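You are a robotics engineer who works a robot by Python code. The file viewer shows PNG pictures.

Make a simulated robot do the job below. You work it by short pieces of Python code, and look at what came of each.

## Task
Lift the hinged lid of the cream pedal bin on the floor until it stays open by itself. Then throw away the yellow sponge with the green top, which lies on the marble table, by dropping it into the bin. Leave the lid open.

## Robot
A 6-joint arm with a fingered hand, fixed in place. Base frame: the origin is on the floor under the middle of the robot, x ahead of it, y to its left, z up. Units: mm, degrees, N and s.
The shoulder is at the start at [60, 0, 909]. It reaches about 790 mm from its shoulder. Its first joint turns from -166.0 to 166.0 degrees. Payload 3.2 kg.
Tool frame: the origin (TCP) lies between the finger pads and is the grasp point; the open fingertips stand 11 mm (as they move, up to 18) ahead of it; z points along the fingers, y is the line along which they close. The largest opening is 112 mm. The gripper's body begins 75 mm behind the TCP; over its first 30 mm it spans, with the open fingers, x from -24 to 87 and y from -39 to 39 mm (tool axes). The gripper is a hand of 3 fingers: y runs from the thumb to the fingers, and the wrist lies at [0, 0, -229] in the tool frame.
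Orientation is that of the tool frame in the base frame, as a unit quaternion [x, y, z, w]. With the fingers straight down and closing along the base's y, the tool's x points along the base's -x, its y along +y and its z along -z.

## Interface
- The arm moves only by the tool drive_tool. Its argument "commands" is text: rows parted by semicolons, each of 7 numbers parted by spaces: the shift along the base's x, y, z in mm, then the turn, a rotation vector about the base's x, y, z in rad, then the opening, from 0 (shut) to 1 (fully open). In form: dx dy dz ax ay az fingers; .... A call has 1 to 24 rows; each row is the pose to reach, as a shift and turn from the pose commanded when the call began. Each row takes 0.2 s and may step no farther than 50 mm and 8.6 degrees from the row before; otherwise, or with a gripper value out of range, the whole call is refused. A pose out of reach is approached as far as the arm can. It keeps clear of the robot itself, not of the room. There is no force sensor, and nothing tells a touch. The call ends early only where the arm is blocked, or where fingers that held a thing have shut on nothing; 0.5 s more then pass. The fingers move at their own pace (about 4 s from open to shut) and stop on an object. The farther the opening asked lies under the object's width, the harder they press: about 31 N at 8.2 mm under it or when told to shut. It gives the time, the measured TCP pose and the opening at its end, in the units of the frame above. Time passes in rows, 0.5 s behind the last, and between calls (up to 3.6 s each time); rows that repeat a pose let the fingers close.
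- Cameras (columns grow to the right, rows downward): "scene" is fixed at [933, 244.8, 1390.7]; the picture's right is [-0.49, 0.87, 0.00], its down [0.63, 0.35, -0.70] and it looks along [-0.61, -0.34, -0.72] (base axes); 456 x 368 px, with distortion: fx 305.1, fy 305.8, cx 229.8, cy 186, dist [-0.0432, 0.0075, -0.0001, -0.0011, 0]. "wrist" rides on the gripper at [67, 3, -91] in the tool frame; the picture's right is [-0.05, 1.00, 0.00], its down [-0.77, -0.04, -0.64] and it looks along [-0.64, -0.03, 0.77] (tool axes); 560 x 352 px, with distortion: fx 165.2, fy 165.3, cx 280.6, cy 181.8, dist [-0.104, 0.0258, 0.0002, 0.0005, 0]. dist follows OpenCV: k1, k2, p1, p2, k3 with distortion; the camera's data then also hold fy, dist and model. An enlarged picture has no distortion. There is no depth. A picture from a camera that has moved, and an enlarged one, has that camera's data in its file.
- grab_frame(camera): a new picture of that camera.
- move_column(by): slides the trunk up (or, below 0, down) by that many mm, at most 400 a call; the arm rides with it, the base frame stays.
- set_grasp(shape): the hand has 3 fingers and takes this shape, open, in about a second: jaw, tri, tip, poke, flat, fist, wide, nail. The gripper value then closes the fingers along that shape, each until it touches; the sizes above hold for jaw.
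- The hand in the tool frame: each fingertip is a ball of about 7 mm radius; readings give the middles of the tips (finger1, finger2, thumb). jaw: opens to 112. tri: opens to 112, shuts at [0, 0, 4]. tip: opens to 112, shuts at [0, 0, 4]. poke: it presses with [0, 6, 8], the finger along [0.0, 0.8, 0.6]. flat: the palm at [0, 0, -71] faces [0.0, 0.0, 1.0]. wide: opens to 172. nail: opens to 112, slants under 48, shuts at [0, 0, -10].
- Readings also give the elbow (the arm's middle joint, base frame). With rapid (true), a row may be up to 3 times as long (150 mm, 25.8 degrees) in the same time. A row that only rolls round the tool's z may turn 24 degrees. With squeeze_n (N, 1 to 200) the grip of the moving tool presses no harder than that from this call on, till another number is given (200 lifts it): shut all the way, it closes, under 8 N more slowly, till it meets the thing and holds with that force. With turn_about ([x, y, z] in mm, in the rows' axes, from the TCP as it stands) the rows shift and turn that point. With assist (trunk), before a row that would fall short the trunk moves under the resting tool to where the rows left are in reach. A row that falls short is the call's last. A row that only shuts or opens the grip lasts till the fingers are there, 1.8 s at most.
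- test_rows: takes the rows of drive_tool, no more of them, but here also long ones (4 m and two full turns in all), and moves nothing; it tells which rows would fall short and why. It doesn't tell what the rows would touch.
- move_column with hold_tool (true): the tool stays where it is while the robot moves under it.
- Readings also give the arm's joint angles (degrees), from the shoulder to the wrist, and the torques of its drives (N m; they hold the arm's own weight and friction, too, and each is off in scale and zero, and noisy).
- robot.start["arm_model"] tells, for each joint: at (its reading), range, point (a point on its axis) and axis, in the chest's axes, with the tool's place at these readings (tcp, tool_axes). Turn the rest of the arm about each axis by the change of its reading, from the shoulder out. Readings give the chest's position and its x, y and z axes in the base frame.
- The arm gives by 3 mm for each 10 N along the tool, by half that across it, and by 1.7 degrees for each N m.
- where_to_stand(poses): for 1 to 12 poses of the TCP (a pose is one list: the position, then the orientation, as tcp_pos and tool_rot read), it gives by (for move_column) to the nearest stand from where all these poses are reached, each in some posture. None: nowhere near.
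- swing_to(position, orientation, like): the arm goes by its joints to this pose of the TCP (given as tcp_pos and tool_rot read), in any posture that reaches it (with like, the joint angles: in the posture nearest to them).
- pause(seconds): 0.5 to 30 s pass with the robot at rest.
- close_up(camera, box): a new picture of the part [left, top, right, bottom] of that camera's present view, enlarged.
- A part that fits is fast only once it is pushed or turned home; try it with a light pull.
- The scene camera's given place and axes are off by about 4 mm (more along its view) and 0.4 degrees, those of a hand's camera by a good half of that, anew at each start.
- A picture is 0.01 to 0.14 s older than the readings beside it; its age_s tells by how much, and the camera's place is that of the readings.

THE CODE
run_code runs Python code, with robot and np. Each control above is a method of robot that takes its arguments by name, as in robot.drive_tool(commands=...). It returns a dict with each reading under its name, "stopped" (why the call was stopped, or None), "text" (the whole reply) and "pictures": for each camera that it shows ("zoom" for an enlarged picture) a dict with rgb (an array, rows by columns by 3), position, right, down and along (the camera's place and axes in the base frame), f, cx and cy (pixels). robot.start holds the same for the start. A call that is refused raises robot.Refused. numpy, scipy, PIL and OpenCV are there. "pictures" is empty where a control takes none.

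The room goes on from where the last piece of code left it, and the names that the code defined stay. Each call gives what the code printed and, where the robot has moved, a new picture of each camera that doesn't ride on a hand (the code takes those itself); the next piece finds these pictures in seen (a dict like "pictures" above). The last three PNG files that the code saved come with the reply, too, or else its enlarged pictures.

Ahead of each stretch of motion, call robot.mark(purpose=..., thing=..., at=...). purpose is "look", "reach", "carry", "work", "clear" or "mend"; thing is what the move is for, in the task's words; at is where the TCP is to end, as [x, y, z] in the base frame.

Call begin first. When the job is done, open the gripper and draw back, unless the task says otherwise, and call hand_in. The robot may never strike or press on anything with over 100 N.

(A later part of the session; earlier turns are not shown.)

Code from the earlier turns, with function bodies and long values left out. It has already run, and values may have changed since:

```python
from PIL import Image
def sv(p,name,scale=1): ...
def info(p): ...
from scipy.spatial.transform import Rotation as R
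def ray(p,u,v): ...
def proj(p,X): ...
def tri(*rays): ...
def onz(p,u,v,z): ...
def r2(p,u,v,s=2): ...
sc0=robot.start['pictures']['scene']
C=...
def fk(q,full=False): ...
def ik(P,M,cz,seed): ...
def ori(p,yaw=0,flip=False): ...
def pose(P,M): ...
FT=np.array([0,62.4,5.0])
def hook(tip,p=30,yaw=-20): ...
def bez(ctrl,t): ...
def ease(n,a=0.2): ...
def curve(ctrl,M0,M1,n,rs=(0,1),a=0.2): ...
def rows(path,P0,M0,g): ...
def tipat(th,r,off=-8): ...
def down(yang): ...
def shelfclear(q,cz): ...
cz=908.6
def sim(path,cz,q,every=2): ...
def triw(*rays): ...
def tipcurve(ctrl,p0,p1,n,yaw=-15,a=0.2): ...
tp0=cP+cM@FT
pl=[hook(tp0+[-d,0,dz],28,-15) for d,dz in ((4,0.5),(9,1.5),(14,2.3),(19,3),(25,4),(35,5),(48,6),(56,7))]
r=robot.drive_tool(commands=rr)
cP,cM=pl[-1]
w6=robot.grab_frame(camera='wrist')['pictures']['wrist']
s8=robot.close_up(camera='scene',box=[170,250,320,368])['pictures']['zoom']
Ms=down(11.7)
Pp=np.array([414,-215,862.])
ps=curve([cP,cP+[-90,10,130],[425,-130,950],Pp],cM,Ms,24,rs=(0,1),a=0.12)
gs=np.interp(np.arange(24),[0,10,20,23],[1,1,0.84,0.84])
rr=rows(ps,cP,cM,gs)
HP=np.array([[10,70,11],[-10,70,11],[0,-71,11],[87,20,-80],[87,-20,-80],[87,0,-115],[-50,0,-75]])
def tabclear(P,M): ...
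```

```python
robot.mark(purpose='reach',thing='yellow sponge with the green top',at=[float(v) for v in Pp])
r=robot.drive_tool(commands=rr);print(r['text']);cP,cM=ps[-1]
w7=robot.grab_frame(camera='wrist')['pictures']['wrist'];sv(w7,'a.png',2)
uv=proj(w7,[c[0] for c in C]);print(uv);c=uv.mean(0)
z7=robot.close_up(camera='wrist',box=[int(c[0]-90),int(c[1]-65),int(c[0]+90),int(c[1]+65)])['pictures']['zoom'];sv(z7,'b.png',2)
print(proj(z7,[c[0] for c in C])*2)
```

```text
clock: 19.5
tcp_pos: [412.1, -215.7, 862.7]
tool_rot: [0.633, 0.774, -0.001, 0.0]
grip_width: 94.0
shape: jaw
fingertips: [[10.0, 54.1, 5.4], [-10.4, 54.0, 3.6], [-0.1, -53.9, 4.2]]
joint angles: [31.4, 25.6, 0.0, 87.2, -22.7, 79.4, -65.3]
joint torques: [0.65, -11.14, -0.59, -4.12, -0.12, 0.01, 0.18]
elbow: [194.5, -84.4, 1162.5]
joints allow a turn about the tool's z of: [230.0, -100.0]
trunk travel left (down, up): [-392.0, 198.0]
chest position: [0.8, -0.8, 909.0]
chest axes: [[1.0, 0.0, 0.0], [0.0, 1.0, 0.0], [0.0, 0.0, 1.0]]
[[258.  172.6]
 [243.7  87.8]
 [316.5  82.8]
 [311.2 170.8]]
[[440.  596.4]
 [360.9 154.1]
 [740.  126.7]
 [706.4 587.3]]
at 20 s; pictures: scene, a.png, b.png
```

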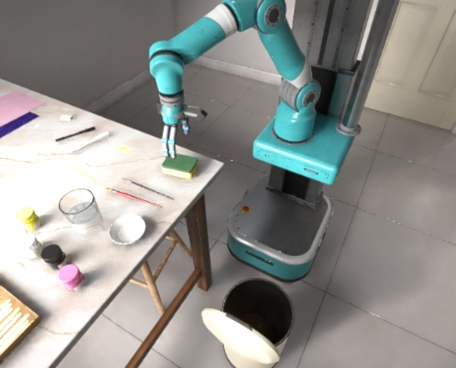

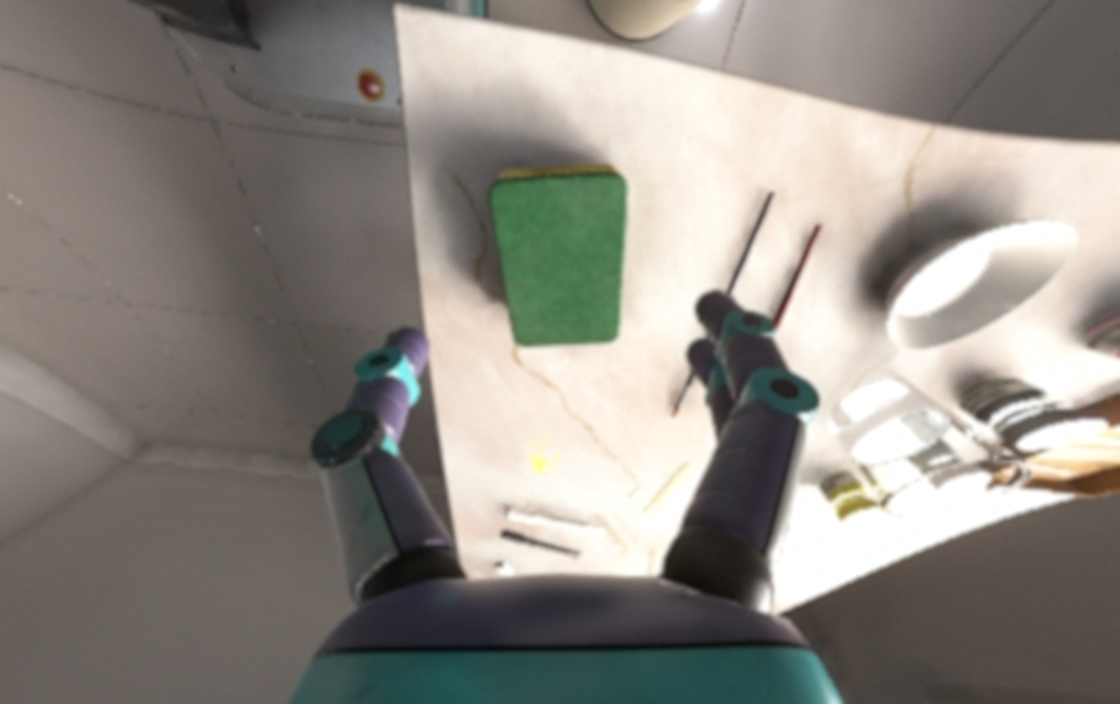

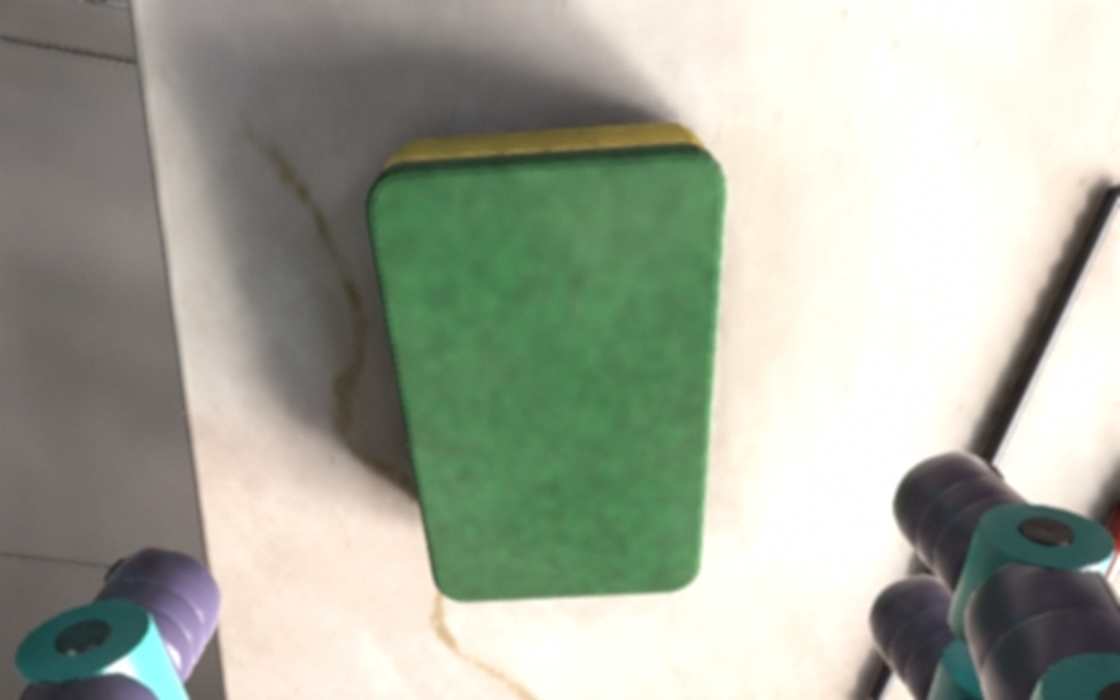

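```python
K=np.array([onz(z7,u/2,v/2,796.5) for u,v in ((438,603),(364,174),(726,148),(698,591))]);print(K,K.mean(0))
Pg=np.r_[K.mean(0)[:2]+[1,0.5],785.0]
pg=curve([cP,Pg],cM,cM,6,a=0.3)
robot.mark(purpose='reach',thing='yellow sponge with the green top',at=[float(v) for v in Pg])
rr=rows(pg+[pg[-1]],cP,cM,[0.84,0.81,0.78,0.75,0.75,0.75,0.0])
r=robot.drive_tool(commands=rr,squeeze_n=10);print(r['text']);cP,cM=pg[-1]
w8=robot.grab_frame(camera='wrist')['pictures']['wrist'];sv(w8,'a.png',2)
s9=robot.close_up(camera='scene',box=[135,115,235,195])['pictures']['zoom'];sv(s9,'b.png',2)
```

```text
[[ 392.5 -268.1  796.5]
 [ 374.5 -180.1  796.5]
 [ 433.3 -167.2  796.5]
 [ 452.4 -255.3  796.5]] [ 413.2 -217.7  796.5]
rows 7 max step [18.3  0. ]
clock: 26.4
tcp_pos: [412.7, -217.4, 786.6]
tool_rot: [0.633, 0.774, -0.001, 0.001]
grip_width: 28.6
shape: jaw
fingertips: [[10.1, 4.9, 4.2], [-10.4, 3.7, 3.4], [0.1, -39.6, 3.7]]
joint angles: [31.5, 31.6, 0.0, 94.9, -17.2, 62.6, -59.8]
joint torques: [0.81, -10.38, -0.51, -3.6, -0.08, 0.16, 0.13]
elbow: [216.4, -95.5, 1144.9]
joints allow a turn about the tool's z of: [230.0, -110.0]
trunk travel left (down, up): [-392.0, 198.0]
chest position: [0.7, -0.7, 909.0]
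chest axes: [[1.0, 0.0, 0.0001], [0.0, 1.0, -0.0001], [-0.0001, 0.0001, 1.0]]
at 26 s; pictures: scene, a.png, b.png
```

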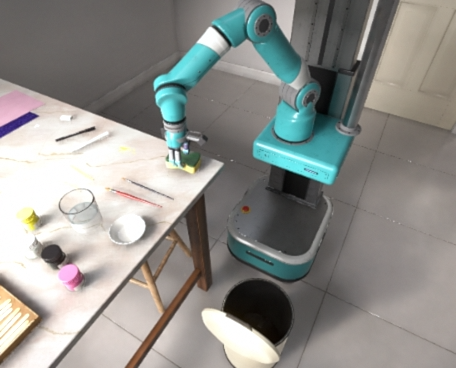

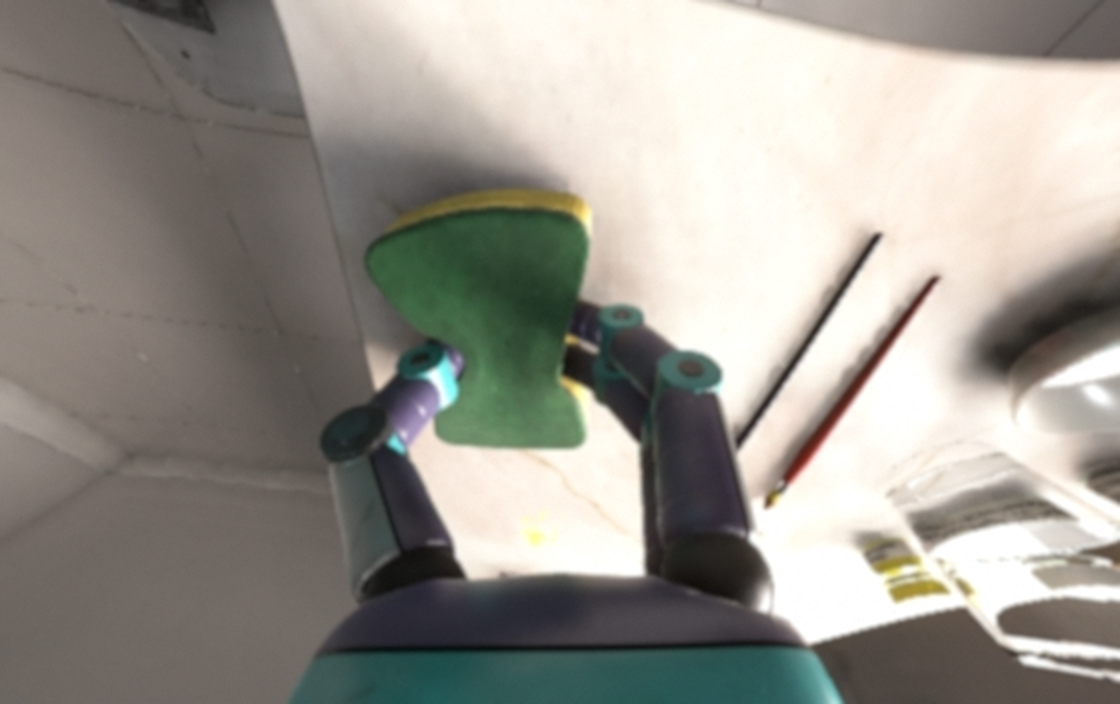

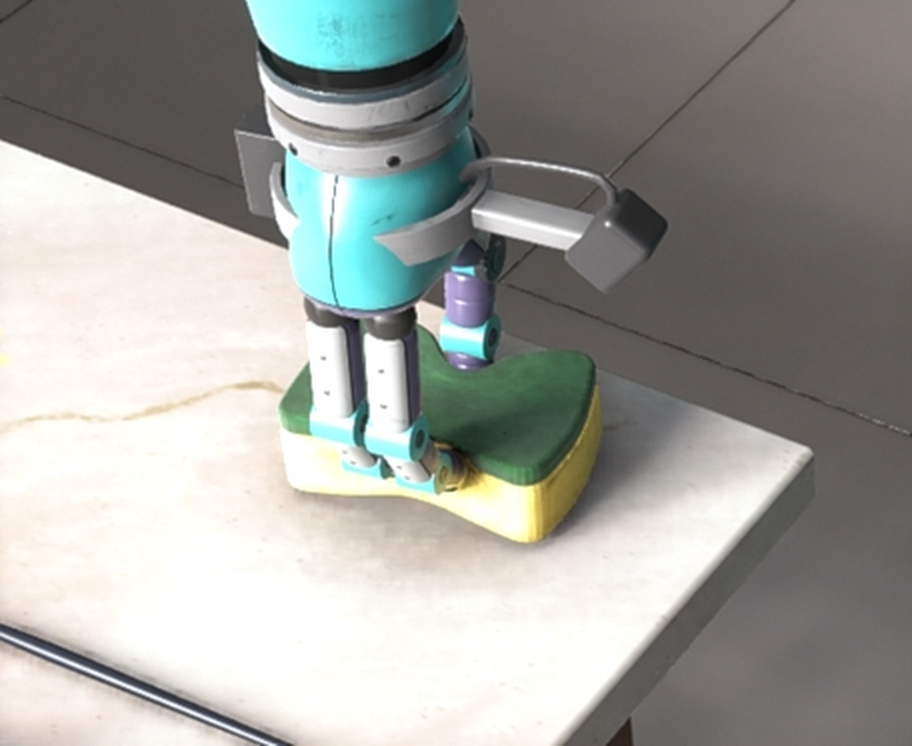

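```python
Pd=np.array([532,122,392.]);Md=R.from_euler('y',-16,degrees=True).as_matrix()@down(11.7)
pc=curve([cP,cP+[0,0,170],[470,110,960],[505,122,640],Pd],cM,Md,23,rs=(0.3,0.95),a=0.22)
rr=rows(pc,cP,cM,0);q=sim(pc,cz,np.array(r['joint angles']),2)
HP=np.array([[50,15,24],[-50,15,24],[50,-52,24],[-50,-52,24],[87,20,-80],[-50,0,-75],[-50,0,-150],[-50,0,-230],[-80,0,-260]])
print([round(tabclear(*k)) for k in pc])
print(robot.test_rows(commands=rr)['text'])
```

```text
rows 23 max step [43.3  1.4]
0 [ 414.2 -217.1  789.3] [ 31.5  31.3   0.   94.5 -17.2  63.4 -60.3] 0.0 wr [ 414.2 -217.2 1018.1] shelf 285
2 [ 415.4 -210.4  822.7] [ 30.6  28.1   0.   92.1 -19.4  70.3 -61.7] 0.0 wr [ 415.3 -210.5 1051.5] shelf 298
4 [ 423.5 -166.5  872.8] [ 24.6  22.4   0.   89.8 -22.8  80.1 -59.1] 0.0 wr [ 423.5 -166.6 1101.6] shelf 319
6 [440.8 -84.1 885.1] [ 12.4  20.    0.   90.9 -23.5  81.9 -47.6] 0.0 wr [ 440.7  -84.2 1113.9] shelf 332
8 [459.6  -8.2 849.9] [  1.1  22.7   0.   94.7 -19.9  71.9 -32.8] 0.0 wr [ 453.6   -8.3 1078.6] shelf 326
10 [476.7  47.7 786.4] [ -6.9  29.6   0.   98.5 -15.5  55.6 -19.1] 0.0 wr [ 459.8   47.6 1014.6] shelf 310
12 [491.5  84.1 709.4] [-11.9  40.1   0.   99.5 -12.7  39.1  -7.8] 0.0 wr [463.6  84.  936.5] shelf 303
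14 [504.1 105.9 626.5] [-14.7  53.    0.   96.5 -13.1  24.6   3. ] 0.0 wr [465.4 105.7 852. ] shelf 296
16 [515.1 117.1 541.3] [-16.2  67.5   0.   88.9 -20.3  13.9  17.1] 0.0 wr [465.7 117.  764.7] shelf 267
18 [524.5 121.3 460.1] [-16.8  82.6   0.   76.5 -36.3   8.9  36.1] 0.0 wr [465.1 121.2 681. ] shelf 229
20 [530.1 122.  409. ] [-16.8  93.4   0.   64.1 -35.3   9.8  34.5] 0.0 wr [467.1 121.8 629. ] shelf 191
22 [532. 122. 392.] [-16.7  97.5   0.   58.5 -30.7  11.3  29.1] 0.0 wr [468.9 121.9 611.9] shelf 177
[0, 13, 34, 59, 84, 97, 96, 84, 74, 81, 100, 121, 145, 160, 169, 165, 155, 154, 156, 162, 169, 175, 177]
every row is in reach
fingertips at the last pose, as now bent (base frame): [[535.0, 133.0, 389.0], [538.0, 113.0, 390.0], [495.0, 114.0, 379.0]]
at 26 s; pictures: scene
```

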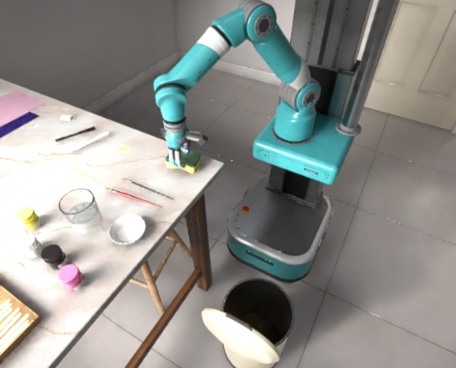

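```python
Pd=np.array([532,122,398.]);Md=R.from_euler('y',-10,degrees=True).as_matrix()@down(11.7)
pc=curve([cP,cP+[0,0,170],[470,110,960],[505,122,640],Pd],cM,Md,23,rs=(0.45,1),a=0.22)
rr=rows(pc,cP,cM,0);q=sim(pc,cz,np.array(r['joint angles']),4)
t=robot.test_rows(commands=rr)['text'];print(t);assert t.startswith('every row')
robot.mark(purpose='carry',thing='yellow sponge with the green top',at=[float(v) for v in Pd])
r=robot.drive_tool(commands=rr);print(r['text']);cP,cM=pc[-1]
w9=robot.grab_frame(camera='wrist')['pictures']['wrist'];sv(w9,'a.png',2)
s10=robot.close_up(camera='scene',box=[170,250,320,368])['pictures']['zoom'];sv(s10,'b.png',2)
```

```text
rows 23 max step [43.  1.]
0 [ 414.2 -217.1  789.3] [ 31.5  31.4   0.   94.5 -17.2  63.4 -60.3] 0.0 wr [ 414.2 -217.2 1018.1] shelf 285
4 [ 423.4 -167.2  872.4] [ 24.7  22.5   0.   89.8 -22.8  80.1 -59.1] 0.0 wr [ 423.4 -167.2 1101.2] shelf 319
8 [459.2  -9.7 851.3] [  1.3  23.6   0.   92.8 -21.   74.9 -33.9] 0.0 wr [ 459.2   -9.7 1080.1] shelf 328
12 [491.1  83.4 712.8] [-11.3  42.    0.   94.  -13.4  48.4 -12.5] 0.0 wr [481.4  83.3 941.4] shelf 309
16 [514.9 117.  546.2] [-15.4  68.5   0.   82.4 -11.2  26.5   0.9] 0.0 wr [489.  116.9 773.5] shelf 279
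20 [530.1 122.  414.9] [-15.9  94.3   0.   56.8 -13.6  22.9   5.5] 0.0 wr [492.  121.8 640.5] shelf 189
22 [532. 122. 398.] [-15.9  98.4   0.   51.3 -13.8  24.1   5. ] 0.0 wr [492.3 121.9 623.3] shelf 175
every row is in reach
fingertips at the last pose, as now bent (base frame): [[534.0, 133.0, 395.0], [537.0, 113.0, 395.0], [494.0, 114.0, 389.0]]
clock: 31.2
tcp_pos: [530.6, 121.4, 397.8]
tool_rot: [0.631, 0.771, 0.054, 0.065]
grip_width: 22.3
shape: jaw
fingertips: [[9.4, 2.1, 5.1], [-9.8, 0.9, 5.0], [-0.1, -36.6, 2.9]]
joint angles: [-15.8, 98.5, 0.0, 50.9, -13.5, 24.9, 4.5]
joint torques: [0.87, -15.09, -0.6, -2.76, -0.07, -0.05, 0.17]
elbow: [339.0, 78.6, 831.7]
joints allow a turn about the tool's z of: [170.0, -180.0]
trunk travel left (down, up): [-392.0, 198.0]
chest position: [0.9, -0.7, 909.0]
chest axes: [[1.0, 0.0, -0.0001], [0.0, 1.0, -0.0001], [0.0001, 0.0001, 1.0]]
at 31 s; pictures: scene, a.png, b.png
```

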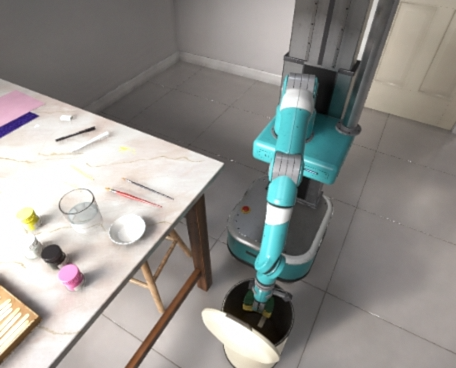

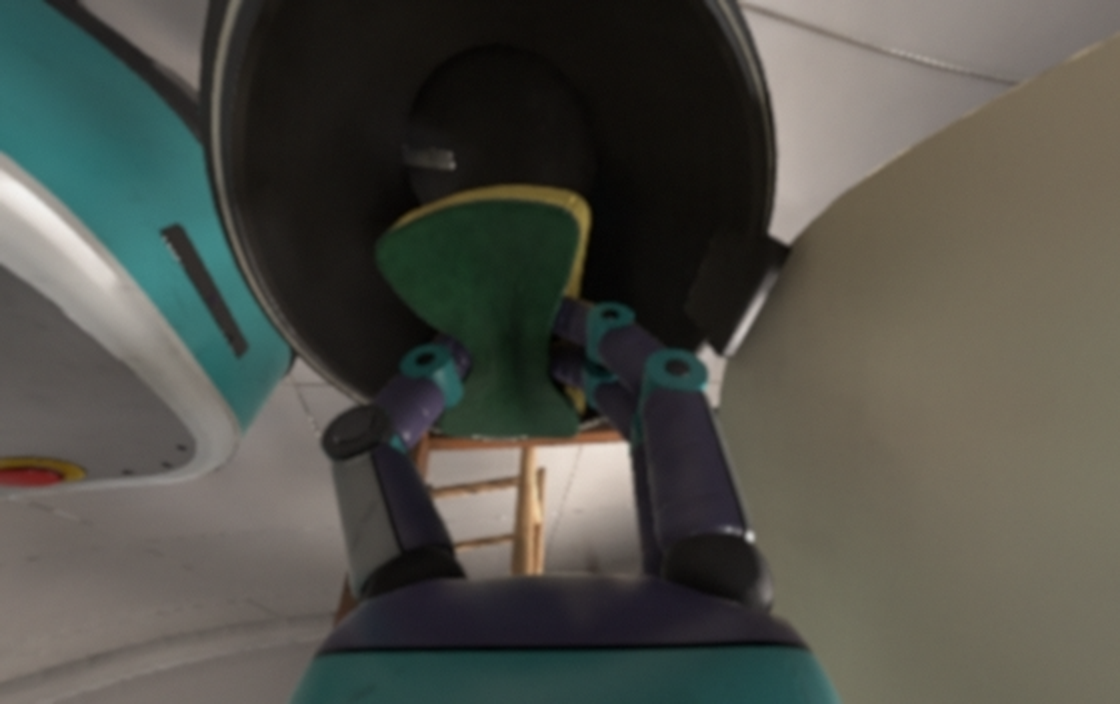

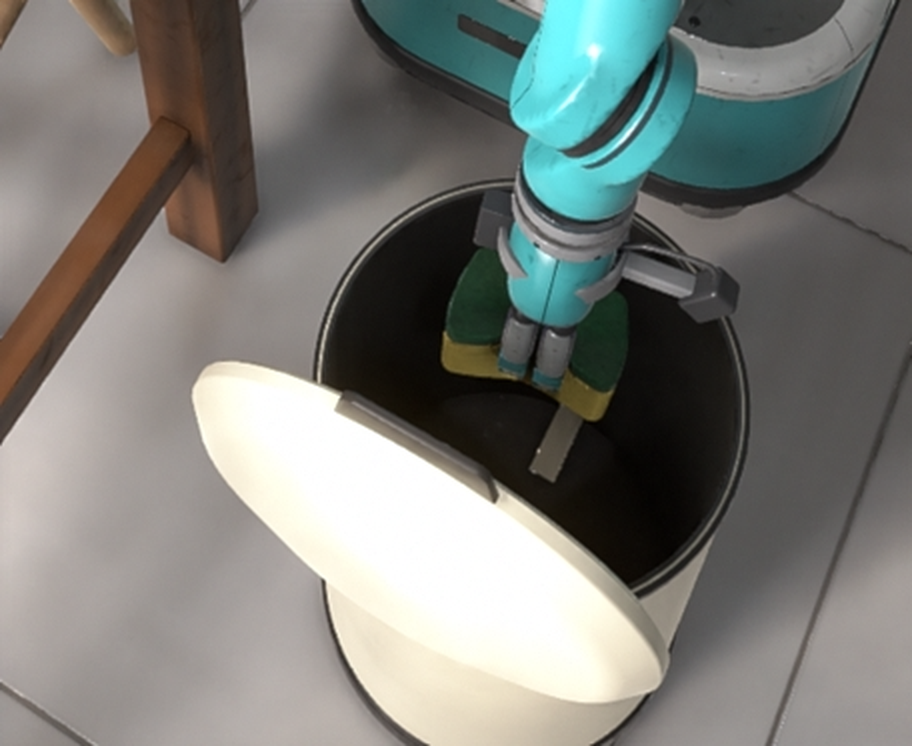

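```python
robot.mark(purpose='clear',thing='yellow sponge with the green top',at=[float(v) for v in cP])
r=robot.drive_tool(commands='0 0 0 0 0 0 1');print(r['text'])
w10=robot.grab_frame(camera='wrist')['pictures']['wrist'];sv(w10,'a.png',2)
s11=robot.close_up(camera='scene',box=[170,250,320,368])['pictures']['zoom'];sv(s11,'b.png',2)
```

```text
clock: 32.3
tcp_pos: [530.5, 121.3, 398.1]
tool_rot: [0.631, 0.771, 0.054, 0.066]
grip_width: 111.3
shape: jaw
fingertips: [[10.3, 62.7, 3.6], [-9.9, 63.2, 3.7], [0.3, -63.4, 2.9]]
joint angles: [-15.7, 98.4, 0.0, 51.2, -13.5, 24.7, 4.5]
joint torques: [0.86, -14.46, -0.51, -2.91, -0.07, 0.0, 0.14]
elbow: [339.0, 78.6, 831.7]
joints allow a turn about the tool's z of: [170.0, -180.0]
trunk travel left (down, up): [-392.0, 198.0]
chest position: [0.8, -0.7, 909.0]
chest axes: [[1.0, 0.0, 0.0], [0.0, 1.0, -0.0001], [0.0, 0.0001, 1.0]]
at 32 s; pictures: scene, a.png, b.png
```

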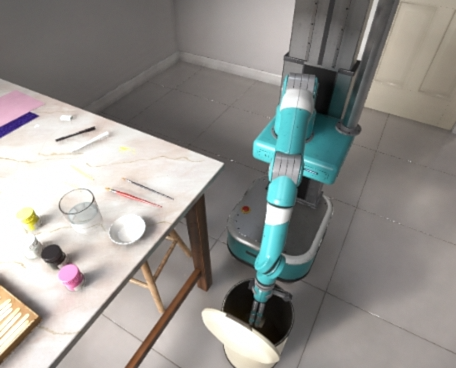

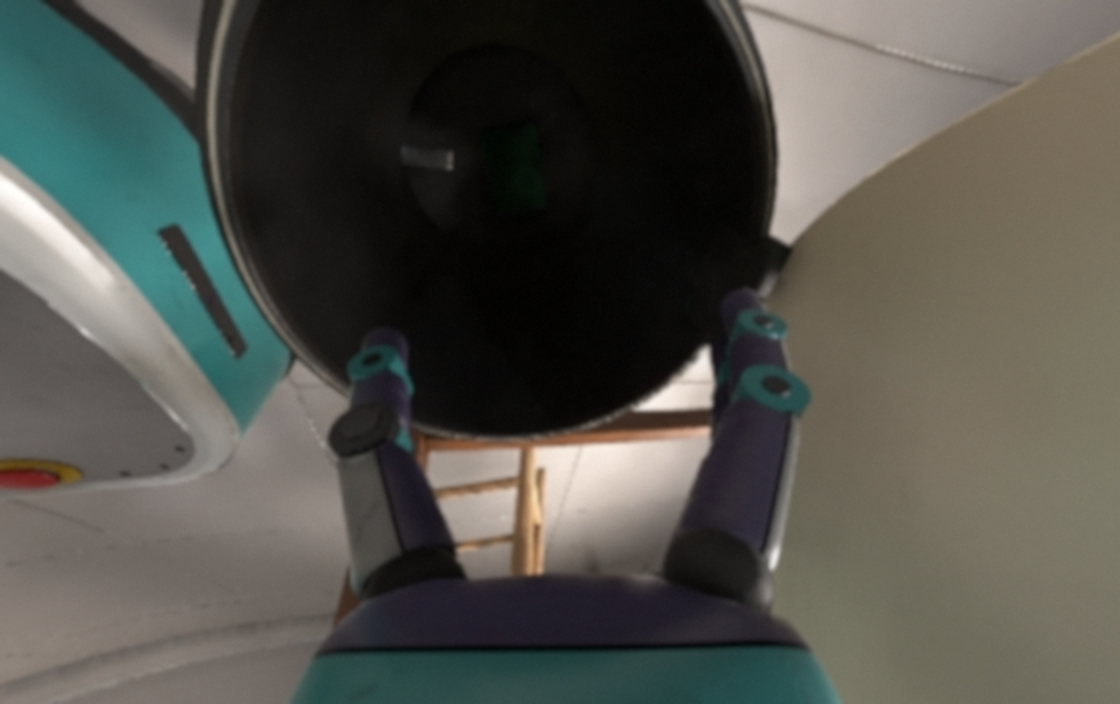

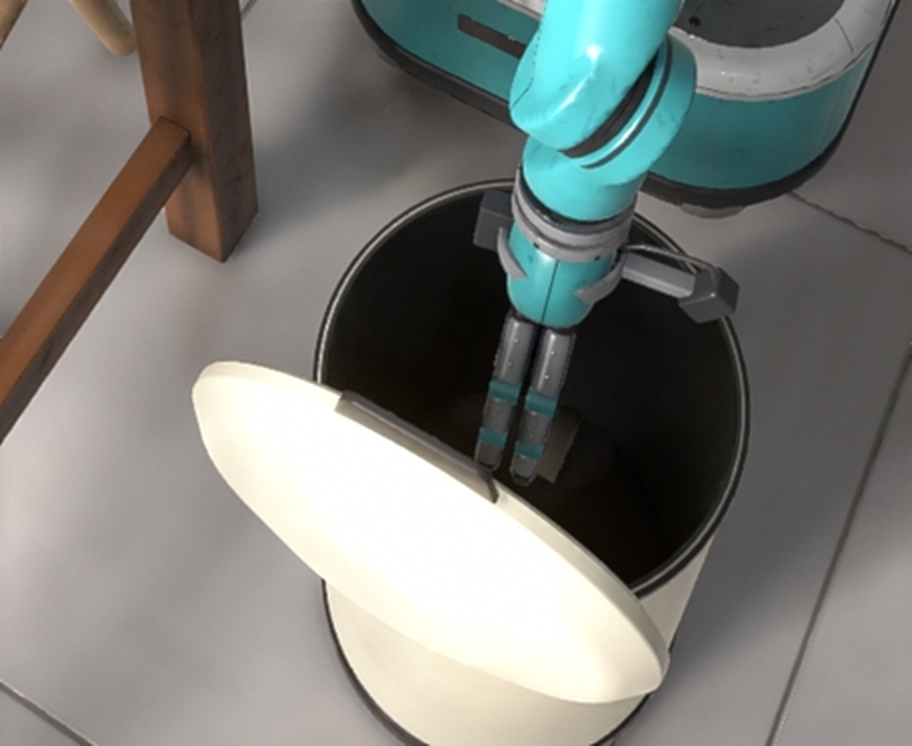

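```python
Pe=np.array([450,110,720.])
pe=curve([cP,Pe],cM,down(11.7),11,a=0.25)
rr=rows(pe,cP,cM,1);t=robot.test_rows(commands=rr)['text'];print(t);assert t.startswith('every row')
robot.mark(purpose='clear',thing='cream pedal bin',at=[float(v) for v in Pe])
r=robot.drive_tool(commands=rr);print(r['text']);cP,cM=pe[-1]
w11=robot.grab_frame(camera='wrist')['pictures']['wrist']
c=proj(w11,[525,120,250])[0]
z11=robot.close_up(camera='wrist',box=[int(c[0]-80),max(0,int(c[1]-60)),int(c[0]+130),int(c[1]+80)])['pictures']['zoom']
Image.fromarray((255*(z11['rgb']/255.)**0.55).astype('uint8')).resize((1120,700)).save('a.png')
se=robot.grab_frame(camera='scene')['pictures']['scene']
Image.fromarray(np.hstack([sc0['rgb'],se['rgb']])).resize((1824,736),Image.LANCZOS).save('b.png')
```

```text
rows 11 max step [40.3  1.2]
every row is in reach
fingertips at the last pose, as now bent (base frame): [[508.0, 133.0, 716.0], [513.0, 113.0, 716.0], [386.0, 97.0, 717.0]]
clock: 34.9
tcp_pos: [447.8, 110.4, 720.4]
tool_rot: [0.631, 0.776, 0.001, 0.002]
grip_width: 111.8
shape: jaw
fingertips: [[9.9, 62.7, 5.5], [-9.9, 62.1, 4.4], [0.3, -63.4, 2.9]]
joint angles: [-15.9, 37.4, 0.0, 101.5, -12.6, 47.6, -8.2]
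joint torques: [0.7, -11.16, -0.56, -3.71, -0.11, 0.16, 0.13]
elbow: [259.8, 57.2, 1122.1]
joints allow a turn about the tool's z of: [180.0, -160.0]
trunk travel left (down, up): [-392.0, 198.0]
chest position: [0.7, -0.7, 909.0]
chest axes: [[1.0, 0.0, 0.0001], [0.0, 1.0, -0.0001], [-0.0001, 0.0001, 1.0]]
at 35 s; pictures: scene, a.png, b.png
```

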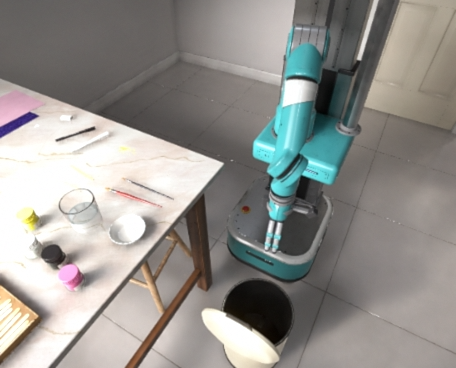

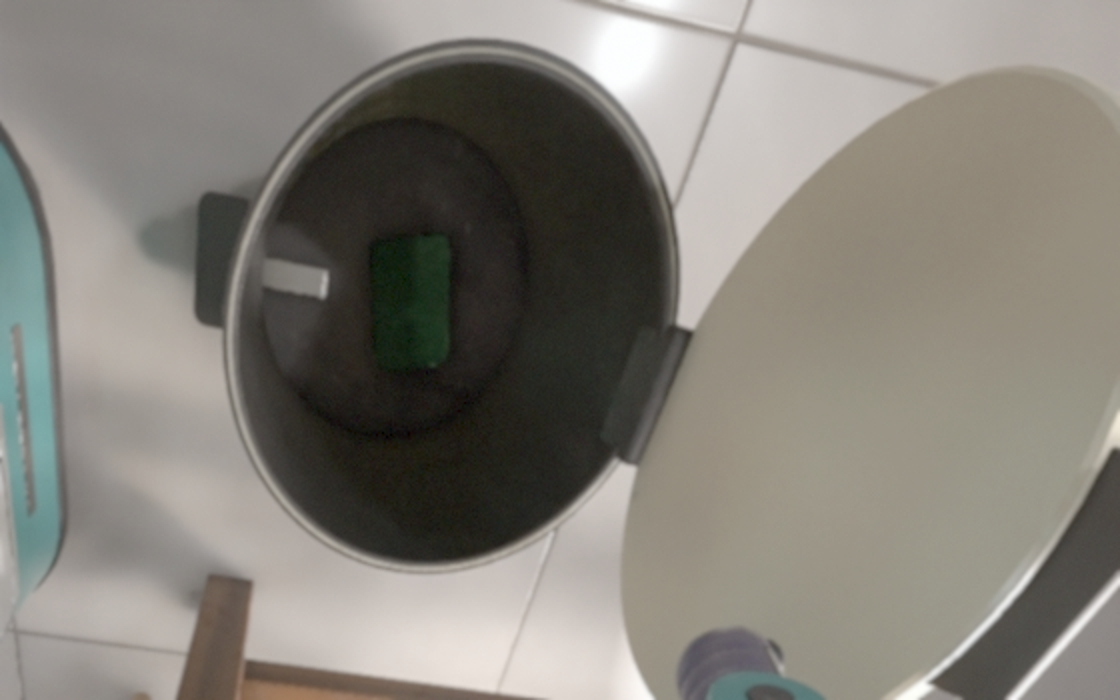

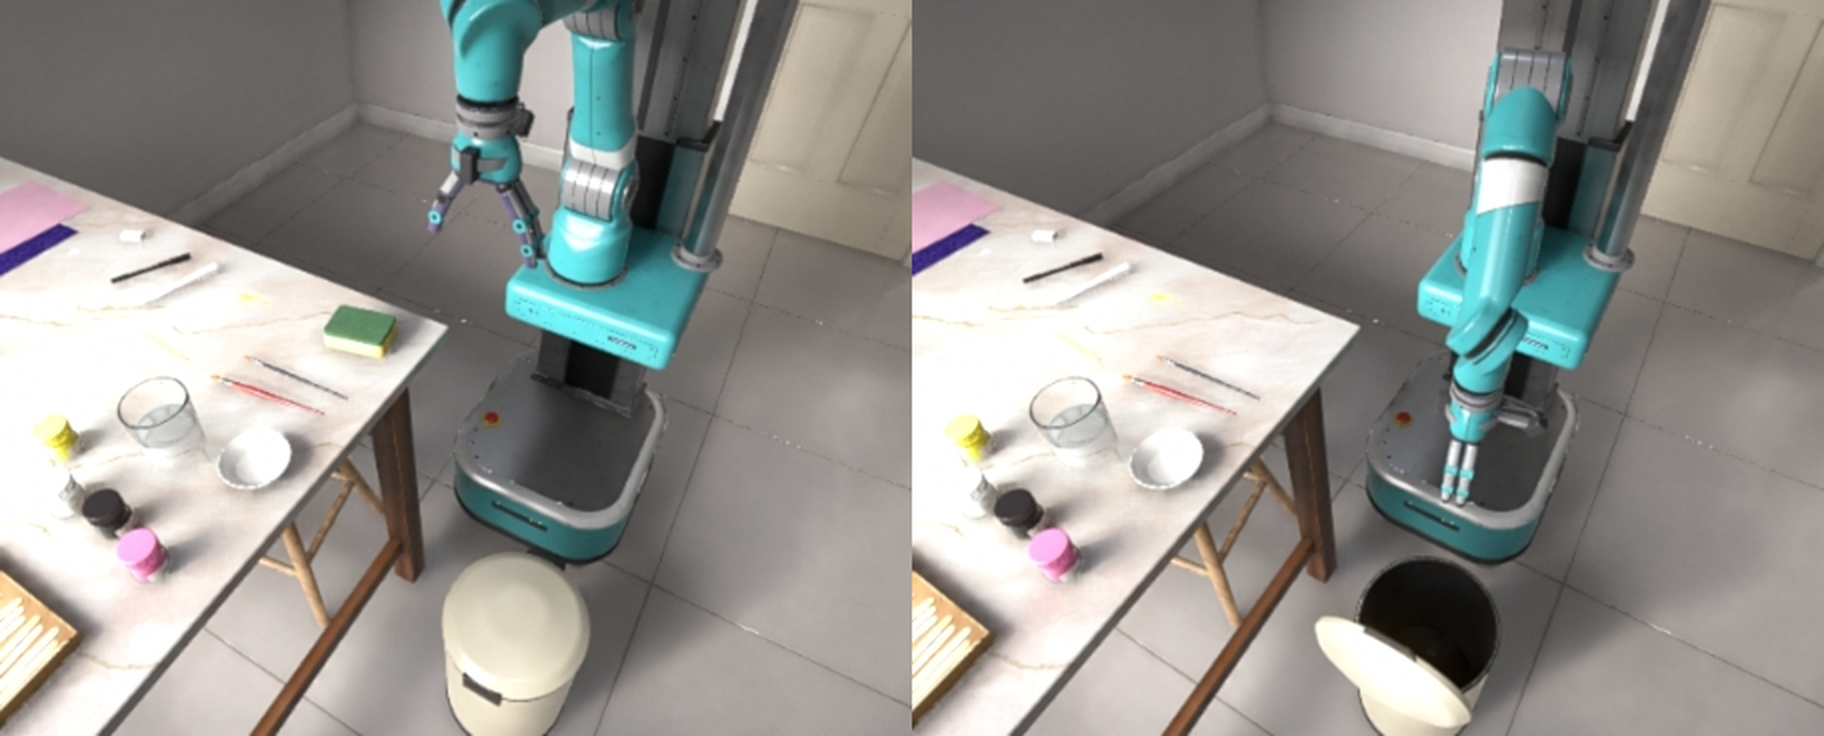

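Request:
hand_in()

```text
Handed in.
```

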